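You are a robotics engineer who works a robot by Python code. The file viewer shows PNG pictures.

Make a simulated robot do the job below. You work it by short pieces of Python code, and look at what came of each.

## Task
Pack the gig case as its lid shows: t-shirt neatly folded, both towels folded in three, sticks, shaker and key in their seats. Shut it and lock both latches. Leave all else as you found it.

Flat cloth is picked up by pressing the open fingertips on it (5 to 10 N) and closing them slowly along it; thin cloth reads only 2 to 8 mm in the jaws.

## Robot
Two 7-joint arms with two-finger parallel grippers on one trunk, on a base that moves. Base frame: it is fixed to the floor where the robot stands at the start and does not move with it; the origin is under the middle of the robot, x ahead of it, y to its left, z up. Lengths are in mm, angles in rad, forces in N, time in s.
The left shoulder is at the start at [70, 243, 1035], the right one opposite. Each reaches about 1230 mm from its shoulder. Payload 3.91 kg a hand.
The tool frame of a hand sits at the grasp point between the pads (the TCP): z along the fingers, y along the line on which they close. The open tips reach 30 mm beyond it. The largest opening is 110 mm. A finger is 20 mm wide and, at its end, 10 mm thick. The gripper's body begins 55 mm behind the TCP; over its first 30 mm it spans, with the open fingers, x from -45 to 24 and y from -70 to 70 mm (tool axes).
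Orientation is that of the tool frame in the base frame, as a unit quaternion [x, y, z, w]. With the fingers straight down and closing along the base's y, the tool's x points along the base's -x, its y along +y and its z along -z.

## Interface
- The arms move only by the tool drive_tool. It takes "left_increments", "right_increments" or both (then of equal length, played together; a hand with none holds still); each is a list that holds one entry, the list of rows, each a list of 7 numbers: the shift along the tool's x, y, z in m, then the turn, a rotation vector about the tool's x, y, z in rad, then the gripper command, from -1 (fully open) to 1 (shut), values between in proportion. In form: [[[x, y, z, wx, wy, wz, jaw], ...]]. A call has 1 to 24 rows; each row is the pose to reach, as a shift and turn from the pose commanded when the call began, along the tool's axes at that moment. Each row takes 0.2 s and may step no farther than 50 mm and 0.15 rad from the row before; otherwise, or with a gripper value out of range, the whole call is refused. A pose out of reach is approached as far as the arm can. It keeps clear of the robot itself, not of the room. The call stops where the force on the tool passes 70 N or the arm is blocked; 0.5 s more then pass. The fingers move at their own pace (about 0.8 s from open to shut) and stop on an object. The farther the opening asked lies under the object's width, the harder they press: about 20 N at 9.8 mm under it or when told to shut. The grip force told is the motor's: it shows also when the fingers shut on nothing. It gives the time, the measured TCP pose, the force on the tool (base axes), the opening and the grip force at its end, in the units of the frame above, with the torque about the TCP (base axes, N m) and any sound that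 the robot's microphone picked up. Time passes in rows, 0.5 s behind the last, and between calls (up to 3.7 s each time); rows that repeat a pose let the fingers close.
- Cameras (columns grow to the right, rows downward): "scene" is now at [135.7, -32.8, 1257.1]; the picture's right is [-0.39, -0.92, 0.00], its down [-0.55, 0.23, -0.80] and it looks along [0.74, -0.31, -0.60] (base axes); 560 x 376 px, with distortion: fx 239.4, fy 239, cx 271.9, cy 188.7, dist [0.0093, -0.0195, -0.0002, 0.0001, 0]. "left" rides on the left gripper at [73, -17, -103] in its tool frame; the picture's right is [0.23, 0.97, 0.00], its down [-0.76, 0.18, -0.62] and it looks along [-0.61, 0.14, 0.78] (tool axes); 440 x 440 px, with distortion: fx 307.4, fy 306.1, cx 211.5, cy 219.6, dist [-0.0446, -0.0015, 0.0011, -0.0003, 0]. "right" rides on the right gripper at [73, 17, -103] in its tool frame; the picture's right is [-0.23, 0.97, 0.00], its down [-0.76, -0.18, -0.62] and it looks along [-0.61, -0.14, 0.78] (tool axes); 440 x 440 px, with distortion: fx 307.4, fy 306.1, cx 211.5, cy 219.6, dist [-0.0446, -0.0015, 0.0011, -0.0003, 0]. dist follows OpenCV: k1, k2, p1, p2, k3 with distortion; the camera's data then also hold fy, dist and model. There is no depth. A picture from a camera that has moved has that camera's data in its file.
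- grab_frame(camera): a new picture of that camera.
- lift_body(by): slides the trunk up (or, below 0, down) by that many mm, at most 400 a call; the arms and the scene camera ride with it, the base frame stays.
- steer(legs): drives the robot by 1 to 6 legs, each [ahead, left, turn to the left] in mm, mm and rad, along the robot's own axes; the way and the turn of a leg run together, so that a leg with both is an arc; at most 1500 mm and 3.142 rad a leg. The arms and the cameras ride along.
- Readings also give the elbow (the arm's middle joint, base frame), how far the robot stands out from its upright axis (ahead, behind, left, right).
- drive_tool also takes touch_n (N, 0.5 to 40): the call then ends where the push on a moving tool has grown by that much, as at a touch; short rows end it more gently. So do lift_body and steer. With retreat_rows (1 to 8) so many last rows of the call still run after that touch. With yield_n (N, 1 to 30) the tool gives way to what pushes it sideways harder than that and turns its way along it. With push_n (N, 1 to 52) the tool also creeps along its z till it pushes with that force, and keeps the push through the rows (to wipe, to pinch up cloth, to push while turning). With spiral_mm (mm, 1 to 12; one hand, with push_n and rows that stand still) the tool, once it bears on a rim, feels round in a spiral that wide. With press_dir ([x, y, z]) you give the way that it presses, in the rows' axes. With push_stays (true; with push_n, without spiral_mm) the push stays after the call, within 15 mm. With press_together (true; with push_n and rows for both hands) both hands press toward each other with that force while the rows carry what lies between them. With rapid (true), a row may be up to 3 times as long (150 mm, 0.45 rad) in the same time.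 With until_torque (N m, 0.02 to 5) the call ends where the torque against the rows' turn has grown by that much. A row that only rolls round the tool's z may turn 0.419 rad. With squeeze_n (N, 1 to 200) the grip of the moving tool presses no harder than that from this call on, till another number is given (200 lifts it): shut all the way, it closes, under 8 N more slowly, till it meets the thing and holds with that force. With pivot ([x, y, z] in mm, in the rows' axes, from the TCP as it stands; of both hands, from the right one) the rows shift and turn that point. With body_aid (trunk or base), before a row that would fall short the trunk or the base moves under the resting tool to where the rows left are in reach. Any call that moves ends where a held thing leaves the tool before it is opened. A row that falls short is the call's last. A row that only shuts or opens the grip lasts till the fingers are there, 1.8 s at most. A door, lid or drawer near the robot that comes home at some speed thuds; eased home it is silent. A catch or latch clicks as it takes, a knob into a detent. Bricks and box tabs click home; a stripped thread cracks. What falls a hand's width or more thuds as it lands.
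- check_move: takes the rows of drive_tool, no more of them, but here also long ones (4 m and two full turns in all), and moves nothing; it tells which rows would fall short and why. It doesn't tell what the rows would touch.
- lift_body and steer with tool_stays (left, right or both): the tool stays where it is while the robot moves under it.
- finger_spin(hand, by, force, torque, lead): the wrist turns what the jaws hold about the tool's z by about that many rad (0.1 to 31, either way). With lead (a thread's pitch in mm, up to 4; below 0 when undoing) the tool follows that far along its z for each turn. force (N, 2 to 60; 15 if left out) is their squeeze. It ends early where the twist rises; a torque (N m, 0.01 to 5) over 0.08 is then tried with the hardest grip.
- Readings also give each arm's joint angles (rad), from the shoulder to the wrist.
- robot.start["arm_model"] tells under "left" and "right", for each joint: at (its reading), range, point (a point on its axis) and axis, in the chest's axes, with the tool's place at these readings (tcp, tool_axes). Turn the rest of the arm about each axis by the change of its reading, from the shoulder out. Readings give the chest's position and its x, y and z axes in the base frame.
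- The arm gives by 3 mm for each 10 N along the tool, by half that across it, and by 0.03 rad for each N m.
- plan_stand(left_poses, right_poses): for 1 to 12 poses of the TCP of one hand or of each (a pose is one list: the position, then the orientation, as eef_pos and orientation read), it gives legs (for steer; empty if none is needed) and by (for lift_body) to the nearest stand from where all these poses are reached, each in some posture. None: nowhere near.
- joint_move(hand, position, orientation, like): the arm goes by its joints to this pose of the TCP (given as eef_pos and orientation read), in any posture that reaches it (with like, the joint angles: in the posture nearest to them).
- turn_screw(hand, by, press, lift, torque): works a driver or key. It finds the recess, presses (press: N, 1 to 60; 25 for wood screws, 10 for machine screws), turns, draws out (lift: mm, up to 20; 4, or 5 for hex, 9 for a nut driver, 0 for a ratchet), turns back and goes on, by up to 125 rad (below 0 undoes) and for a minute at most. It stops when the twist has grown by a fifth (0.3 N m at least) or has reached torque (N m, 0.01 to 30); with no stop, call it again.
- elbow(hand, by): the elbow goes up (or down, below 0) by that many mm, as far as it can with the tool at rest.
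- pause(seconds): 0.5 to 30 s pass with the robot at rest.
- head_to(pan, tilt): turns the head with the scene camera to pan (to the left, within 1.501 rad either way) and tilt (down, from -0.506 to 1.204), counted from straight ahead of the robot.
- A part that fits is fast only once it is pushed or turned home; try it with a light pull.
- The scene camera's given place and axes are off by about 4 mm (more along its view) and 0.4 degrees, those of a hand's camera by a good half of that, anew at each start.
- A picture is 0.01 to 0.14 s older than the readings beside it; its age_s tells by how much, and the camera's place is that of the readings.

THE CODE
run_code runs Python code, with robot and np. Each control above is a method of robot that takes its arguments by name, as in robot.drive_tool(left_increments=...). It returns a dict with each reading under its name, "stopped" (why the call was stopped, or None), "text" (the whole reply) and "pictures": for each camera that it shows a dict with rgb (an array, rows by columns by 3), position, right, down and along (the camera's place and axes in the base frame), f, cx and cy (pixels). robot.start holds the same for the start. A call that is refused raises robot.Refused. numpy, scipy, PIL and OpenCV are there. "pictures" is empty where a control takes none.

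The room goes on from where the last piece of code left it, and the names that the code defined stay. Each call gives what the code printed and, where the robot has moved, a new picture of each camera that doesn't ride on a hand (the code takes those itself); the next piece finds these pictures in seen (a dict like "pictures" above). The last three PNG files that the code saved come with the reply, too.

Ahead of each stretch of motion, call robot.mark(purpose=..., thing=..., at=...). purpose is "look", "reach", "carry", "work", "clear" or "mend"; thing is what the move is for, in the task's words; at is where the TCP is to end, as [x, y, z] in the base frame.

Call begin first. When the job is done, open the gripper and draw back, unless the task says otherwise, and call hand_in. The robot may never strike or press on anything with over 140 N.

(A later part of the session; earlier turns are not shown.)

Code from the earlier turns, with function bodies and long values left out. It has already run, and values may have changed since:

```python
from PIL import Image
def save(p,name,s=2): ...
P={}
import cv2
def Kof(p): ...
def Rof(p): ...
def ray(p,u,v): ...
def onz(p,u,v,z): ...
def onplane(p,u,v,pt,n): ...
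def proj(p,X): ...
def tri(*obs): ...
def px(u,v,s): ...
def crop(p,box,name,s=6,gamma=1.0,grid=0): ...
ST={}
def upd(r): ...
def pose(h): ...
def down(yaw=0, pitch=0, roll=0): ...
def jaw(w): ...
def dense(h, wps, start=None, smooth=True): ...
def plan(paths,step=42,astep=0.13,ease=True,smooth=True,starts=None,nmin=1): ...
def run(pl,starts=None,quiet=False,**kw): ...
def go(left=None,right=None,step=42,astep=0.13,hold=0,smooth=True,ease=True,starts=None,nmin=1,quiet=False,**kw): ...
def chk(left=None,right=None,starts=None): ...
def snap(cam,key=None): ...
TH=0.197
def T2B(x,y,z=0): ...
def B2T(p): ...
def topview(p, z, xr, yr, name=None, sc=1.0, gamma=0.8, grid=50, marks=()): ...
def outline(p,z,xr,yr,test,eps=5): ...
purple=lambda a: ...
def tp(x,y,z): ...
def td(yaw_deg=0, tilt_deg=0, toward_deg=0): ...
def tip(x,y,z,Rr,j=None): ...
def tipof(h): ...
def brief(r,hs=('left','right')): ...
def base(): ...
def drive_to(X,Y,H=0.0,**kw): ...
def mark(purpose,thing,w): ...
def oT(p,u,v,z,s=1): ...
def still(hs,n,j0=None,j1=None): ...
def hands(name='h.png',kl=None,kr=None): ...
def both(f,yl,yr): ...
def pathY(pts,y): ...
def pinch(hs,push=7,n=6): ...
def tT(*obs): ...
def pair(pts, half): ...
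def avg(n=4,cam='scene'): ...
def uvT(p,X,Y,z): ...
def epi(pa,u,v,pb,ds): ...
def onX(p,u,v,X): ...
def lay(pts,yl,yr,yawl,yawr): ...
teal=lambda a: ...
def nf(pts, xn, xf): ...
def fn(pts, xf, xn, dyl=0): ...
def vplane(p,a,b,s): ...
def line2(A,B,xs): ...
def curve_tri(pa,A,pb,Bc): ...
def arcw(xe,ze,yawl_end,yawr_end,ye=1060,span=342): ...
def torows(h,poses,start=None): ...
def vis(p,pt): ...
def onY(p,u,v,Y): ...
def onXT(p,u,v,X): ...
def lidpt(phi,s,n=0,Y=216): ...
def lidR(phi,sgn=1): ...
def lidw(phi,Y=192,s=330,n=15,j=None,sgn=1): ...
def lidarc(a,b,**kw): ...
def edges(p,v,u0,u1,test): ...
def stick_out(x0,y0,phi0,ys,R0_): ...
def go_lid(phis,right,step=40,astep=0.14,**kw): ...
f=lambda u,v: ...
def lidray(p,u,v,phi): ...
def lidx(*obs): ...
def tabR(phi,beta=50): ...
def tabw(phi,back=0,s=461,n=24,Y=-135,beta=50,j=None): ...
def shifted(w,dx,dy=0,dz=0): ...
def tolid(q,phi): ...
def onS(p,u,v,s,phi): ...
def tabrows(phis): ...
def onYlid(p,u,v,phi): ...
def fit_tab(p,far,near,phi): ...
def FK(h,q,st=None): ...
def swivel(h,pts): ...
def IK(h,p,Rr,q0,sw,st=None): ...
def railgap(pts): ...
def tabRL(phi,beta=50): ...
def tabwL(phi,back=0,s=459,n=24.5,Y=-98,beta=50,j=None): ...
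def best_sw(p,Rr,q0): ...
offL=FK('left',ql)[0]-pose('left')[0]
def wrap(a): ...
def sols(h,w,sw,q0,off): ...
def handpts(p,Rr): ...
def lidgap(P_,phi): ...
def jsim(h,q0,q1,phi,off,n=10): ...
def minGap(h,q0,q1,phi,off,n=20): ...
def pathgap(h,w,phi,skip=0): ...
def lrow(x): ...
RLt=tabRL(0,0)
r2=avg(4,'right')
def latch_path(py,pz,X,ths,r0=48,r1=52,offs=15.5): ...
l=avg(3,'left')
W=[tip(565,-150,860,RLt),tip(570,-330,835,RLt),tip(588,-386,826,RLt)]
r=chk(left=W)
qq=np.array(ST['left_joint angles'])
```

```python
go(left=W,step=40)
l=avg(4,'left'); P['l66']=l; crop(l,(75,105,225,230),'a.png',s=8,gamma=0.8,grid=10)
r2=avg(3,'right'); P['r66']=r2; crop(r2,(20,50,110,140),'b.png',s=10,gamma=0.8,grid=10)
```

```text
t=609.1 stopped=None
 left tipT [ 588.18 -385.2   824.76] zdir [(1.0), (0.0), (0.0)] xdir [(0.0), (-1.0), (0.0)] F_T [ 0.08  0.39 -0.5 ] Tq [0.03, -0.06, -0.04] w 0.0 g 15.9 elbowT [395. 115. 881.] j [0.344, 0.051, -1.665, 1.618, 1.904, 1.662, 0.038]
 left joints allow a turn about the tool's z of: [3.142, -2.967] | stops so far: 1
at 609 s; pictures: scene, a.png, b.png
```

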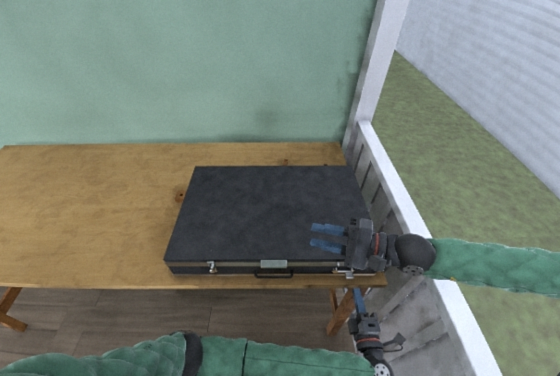

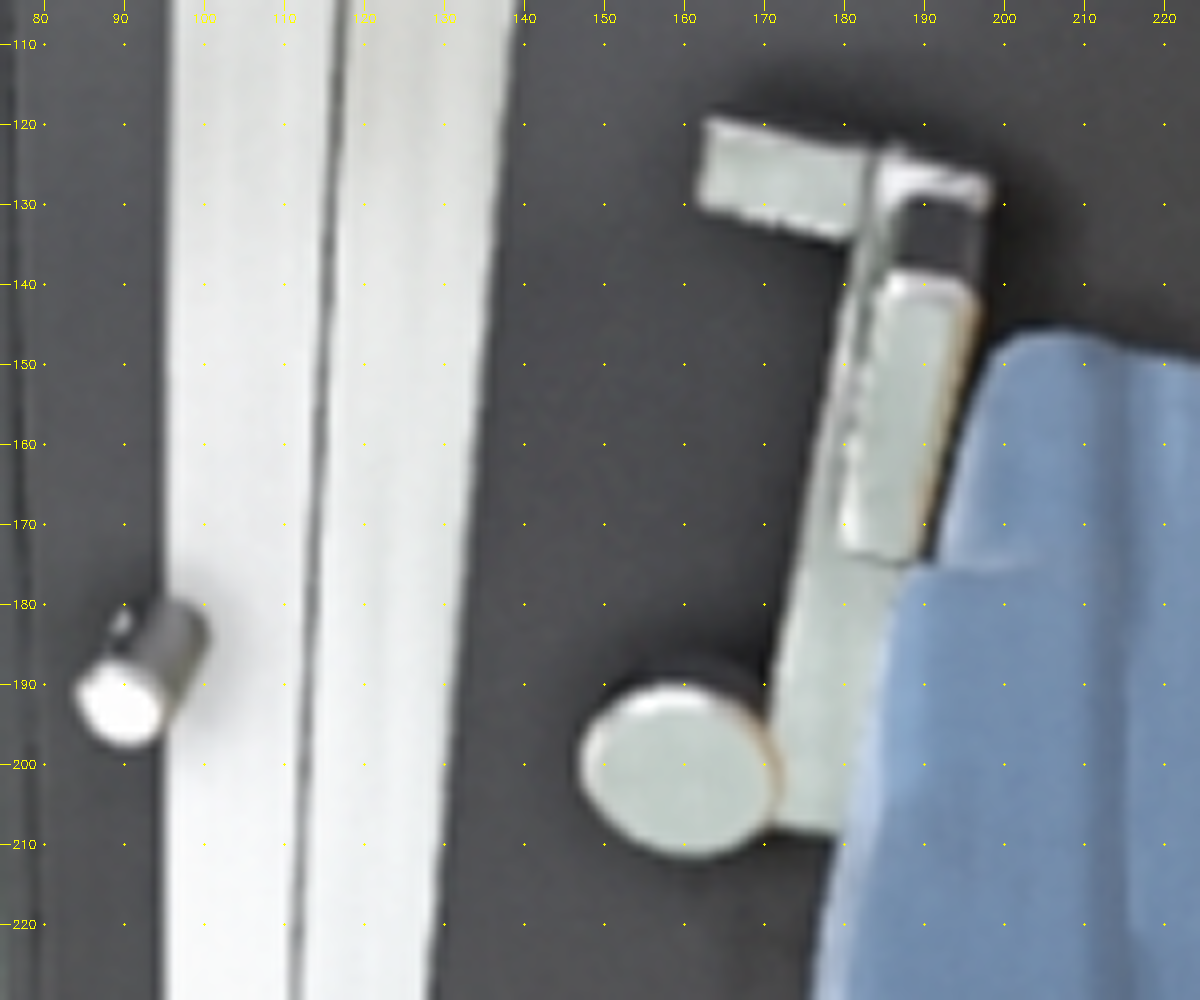

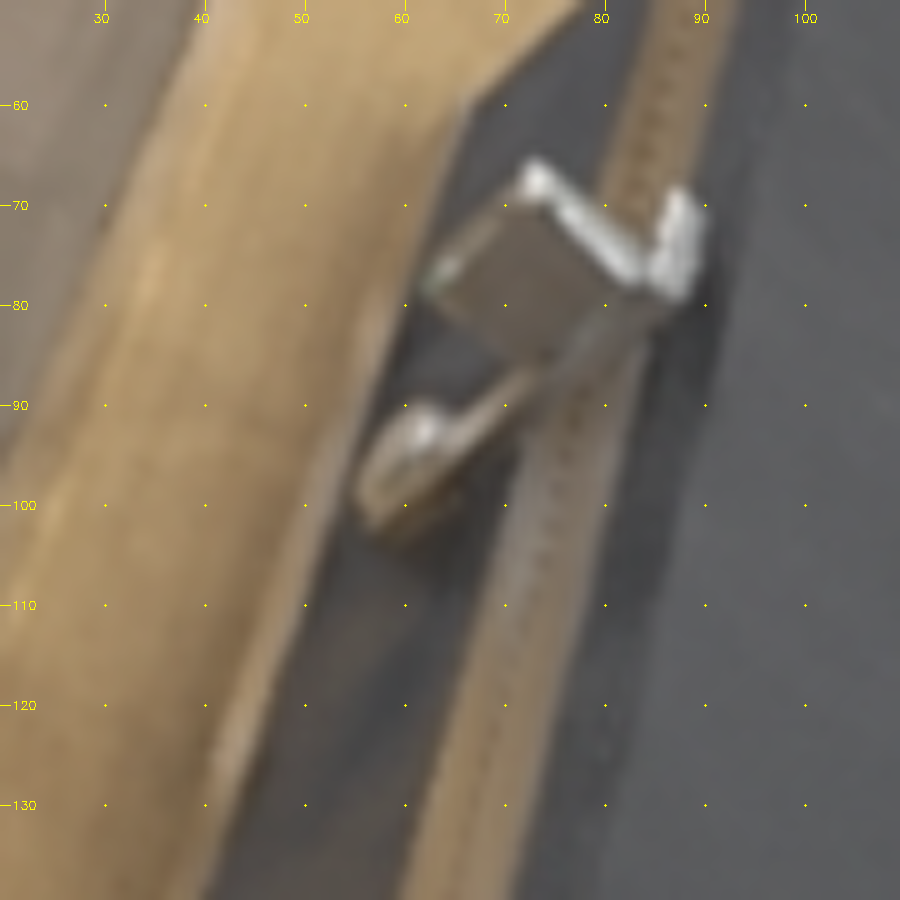

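```python
a=onXT(P['l63'],162,202.3,635); b=onXT(P['l66'],159.7,200.8,635); print(a,b)
py=74.7+b[1]-a[1]; pz=848.5+b[2]-a[2]; print(py,pz)
go(left=[tip(605,py-57.7,pz-26.7,RLt),tip(629.7,py-57.7,pz-27,RLt)],step=18)
mark('work','right latch',latch_path(py,pz,629.7,(90,))[0])
if abs(ST['left_wrist_force'][0])<3:
    go(left=latch_path(py,pz,629.7,range(5,106,5)),step=5,ease=False,touch_n=10)
l,r=hands('b.png','l67','r67')
```

```text
[635.    74.53 849.06] [ 635.   -326.09  849.22]
-325.92404091605226 848.6623371956751
t=610.3 stopped=None
 left tipT [ 629.27 -383.45  821.4 ] zdir [(1.0), (-0.0), (-0.0)] xdir [(-0.0), (-1.0), (0.0)] F_T [-0.1   0.53 -0.4 ] Tq [0.02, -0.06, -0.05] w 0.0 g 15.6 elbowT [413. 118. 888.] j [0.377, 0.056, -1.632, 1.593, 1.941, 1.609, 0.058]
 left joints allow a turn about the tool's z of: [3.316, -2.967] | stops so far: 1
t=614.9 stopped=stopped in row 21 (left hand): the force on the tool changed by as much as was asked; the commanded pose now lies on the row's line, as far along as the tool got
 left tipT [ 630.08 -348.55  892.35] zdir [(1.0), (0.0), (-0.0)] xdir [(0.0), (-1.0), (-0.0)] F_T [ 0.12  0.08 -0.4 ] Tq [0.02, -0.05, 0.01] w 0.0 g 15.7 elbowT [426. 155. 894.] j [0.401, 0.124, -1.607, 1.792, 1.96, 1.644, -0.073]
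 left joints allow a turn about the tool's z of: [3.142, -3.142] | stops so far: 1 | stopped in row 21 (left hand): the force on the tool changed by as much as was asked; the commanded pose now lies on the row's line, as far along as the tool got
at 615 s; pictures: scene, b.png
```

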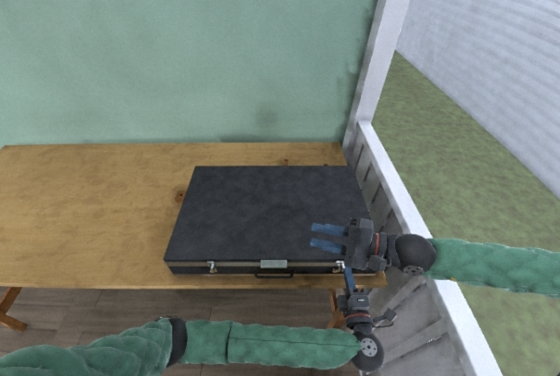

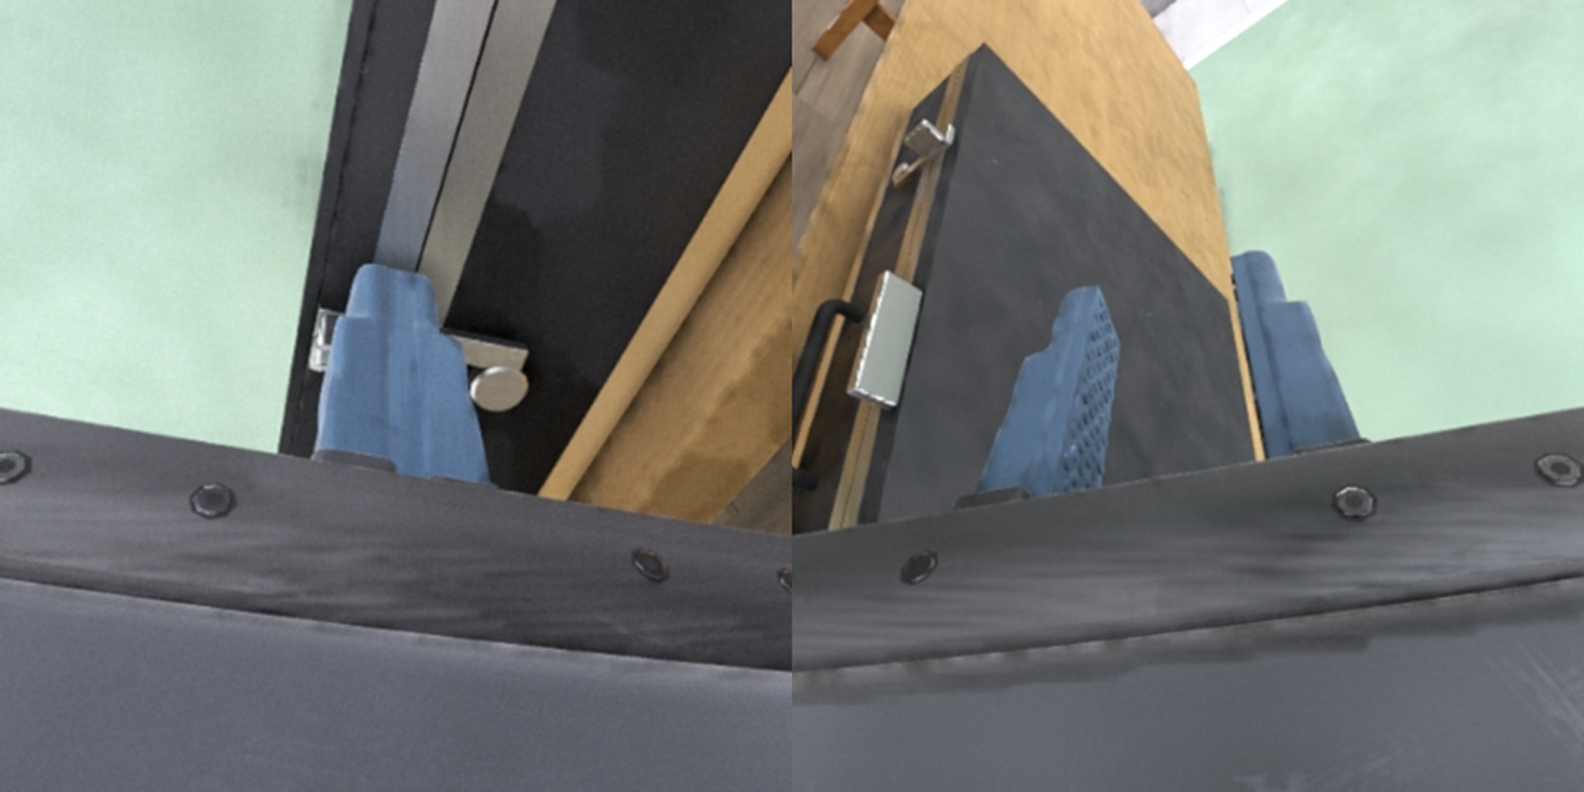

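```python
W=[tip(612,-353,891,RLt),tip(570,-335,885,RLt,jaw(30)),tip(525,-285,885,RLt,jaw(70))]
r=chk(left=W)
if 'every row' in r['text']:
    mark('clear','right latch',W[-1]); go(left=W,step=25)
l=avg(4,'left'); P['l68']=l; p=avg(4,'scene'); P['s50']=p
def frontview(p,X,yr,zr,sc=6):
    ys=np.arange(yr[1],yr[0],-1/sc); zs=np.arange(zr[1],zr[0],-1/sc); Y,Z=np.meshgrid(ys,zs)
    W_=np.stack([X*np.cos(TH)-Y*np.sin(TH),X*np.sin(TH)+Y*np.cos(TH),Z],-1); q=proj(p,W_.reshape(-1,3)).reshape(*Y.shape,2)
    return cv2.remap(np.asarray(p['rgb']).astype(np.uint8),q[...,0].astype(np.float32),q[...,1].astype(np.float32),cv2.INTER_CUBIC)
Image.fromarray(np.hstack([frontview(P['l64'],635,(35,115),(825,925)),frontview(P['l67'],635,(-366,-286),(825,925)),frontview(l,635,(-366,-286),(825,925))])).save('a.png')
save(p,'b.png',2); save(l,'c.png',2)
```

```text
every row is in reach
t=616.8 stopped=None
 left tipT [ 524.56 -285.7   885.21] zdir [(1.0), (-0.0), (0.0)] xdir [(-0.0), (-1.0), (-0.0)] F_T [-0.14  0.33 -0.3 ] Tq [0.03, -0.04, -0.03] w 69.8 g 0.0 elbowT [361. 214. 878.] j [0.283, 0.236, -1.686, 1.934, 1.808, 1.705, -0.096]
 left joints allow a turn about the tool's z of: [2.967, -3.142] | stops so far: 1
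at 617 s; pictures: scene, a.png, b.png, c.png
```

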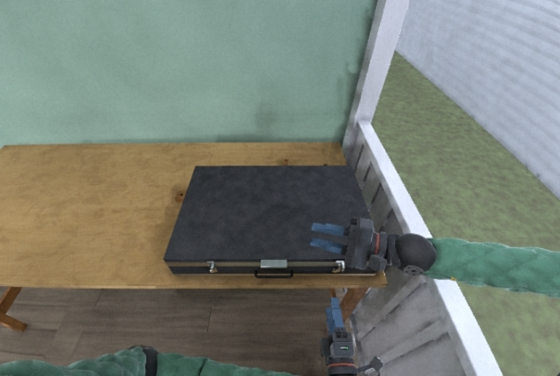

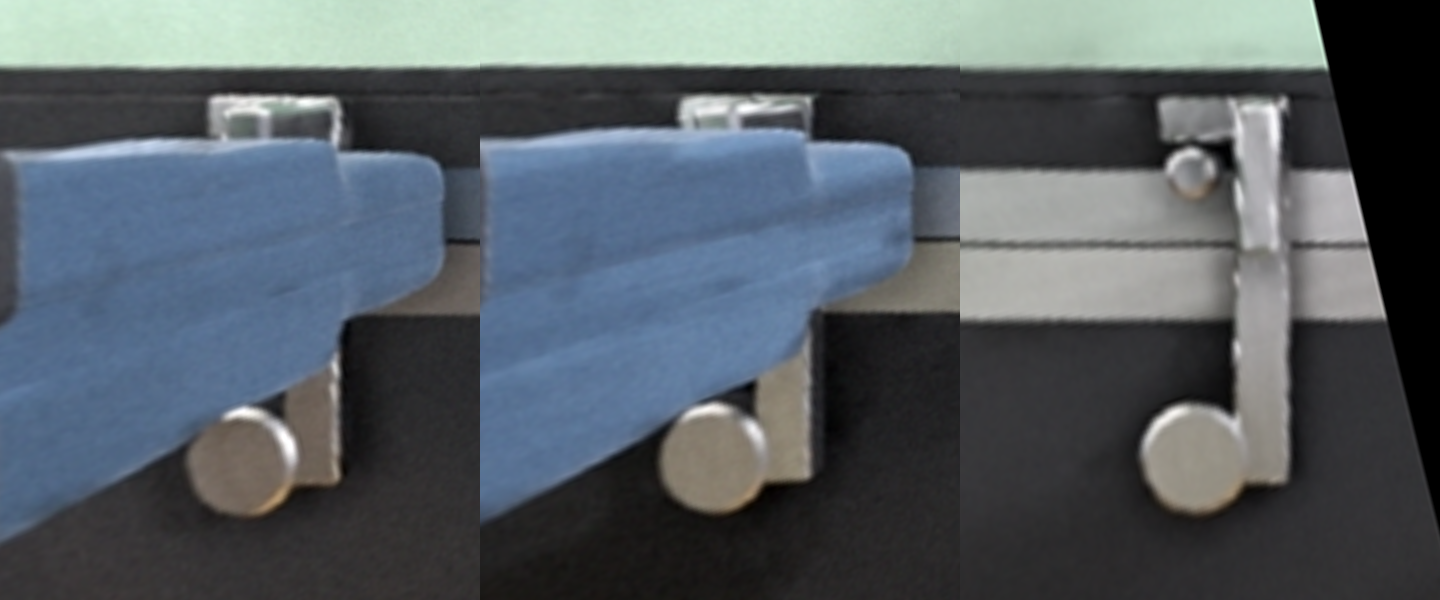

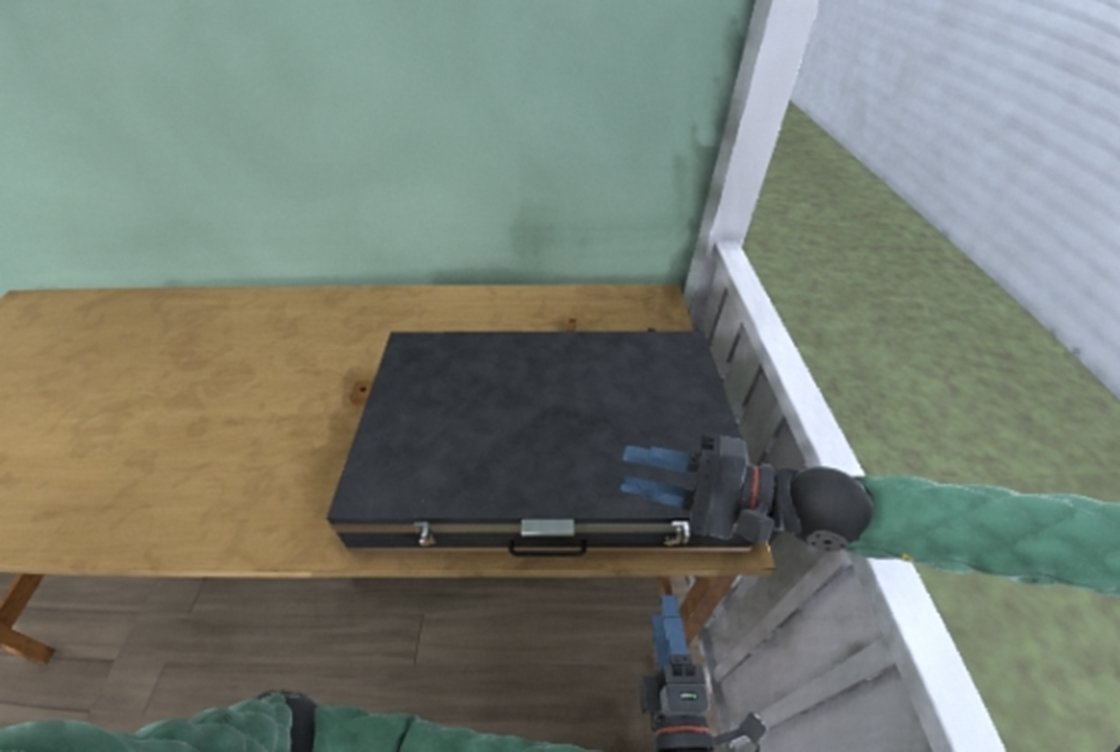

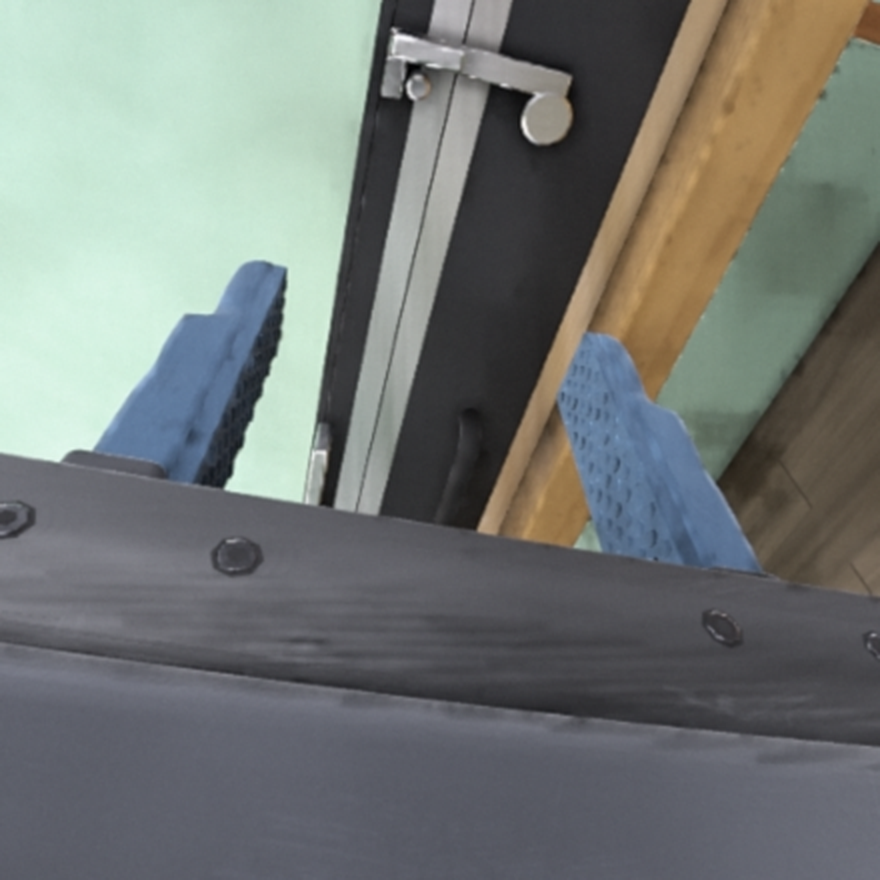

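Request:
hand_in()

```text
Handed in.
```

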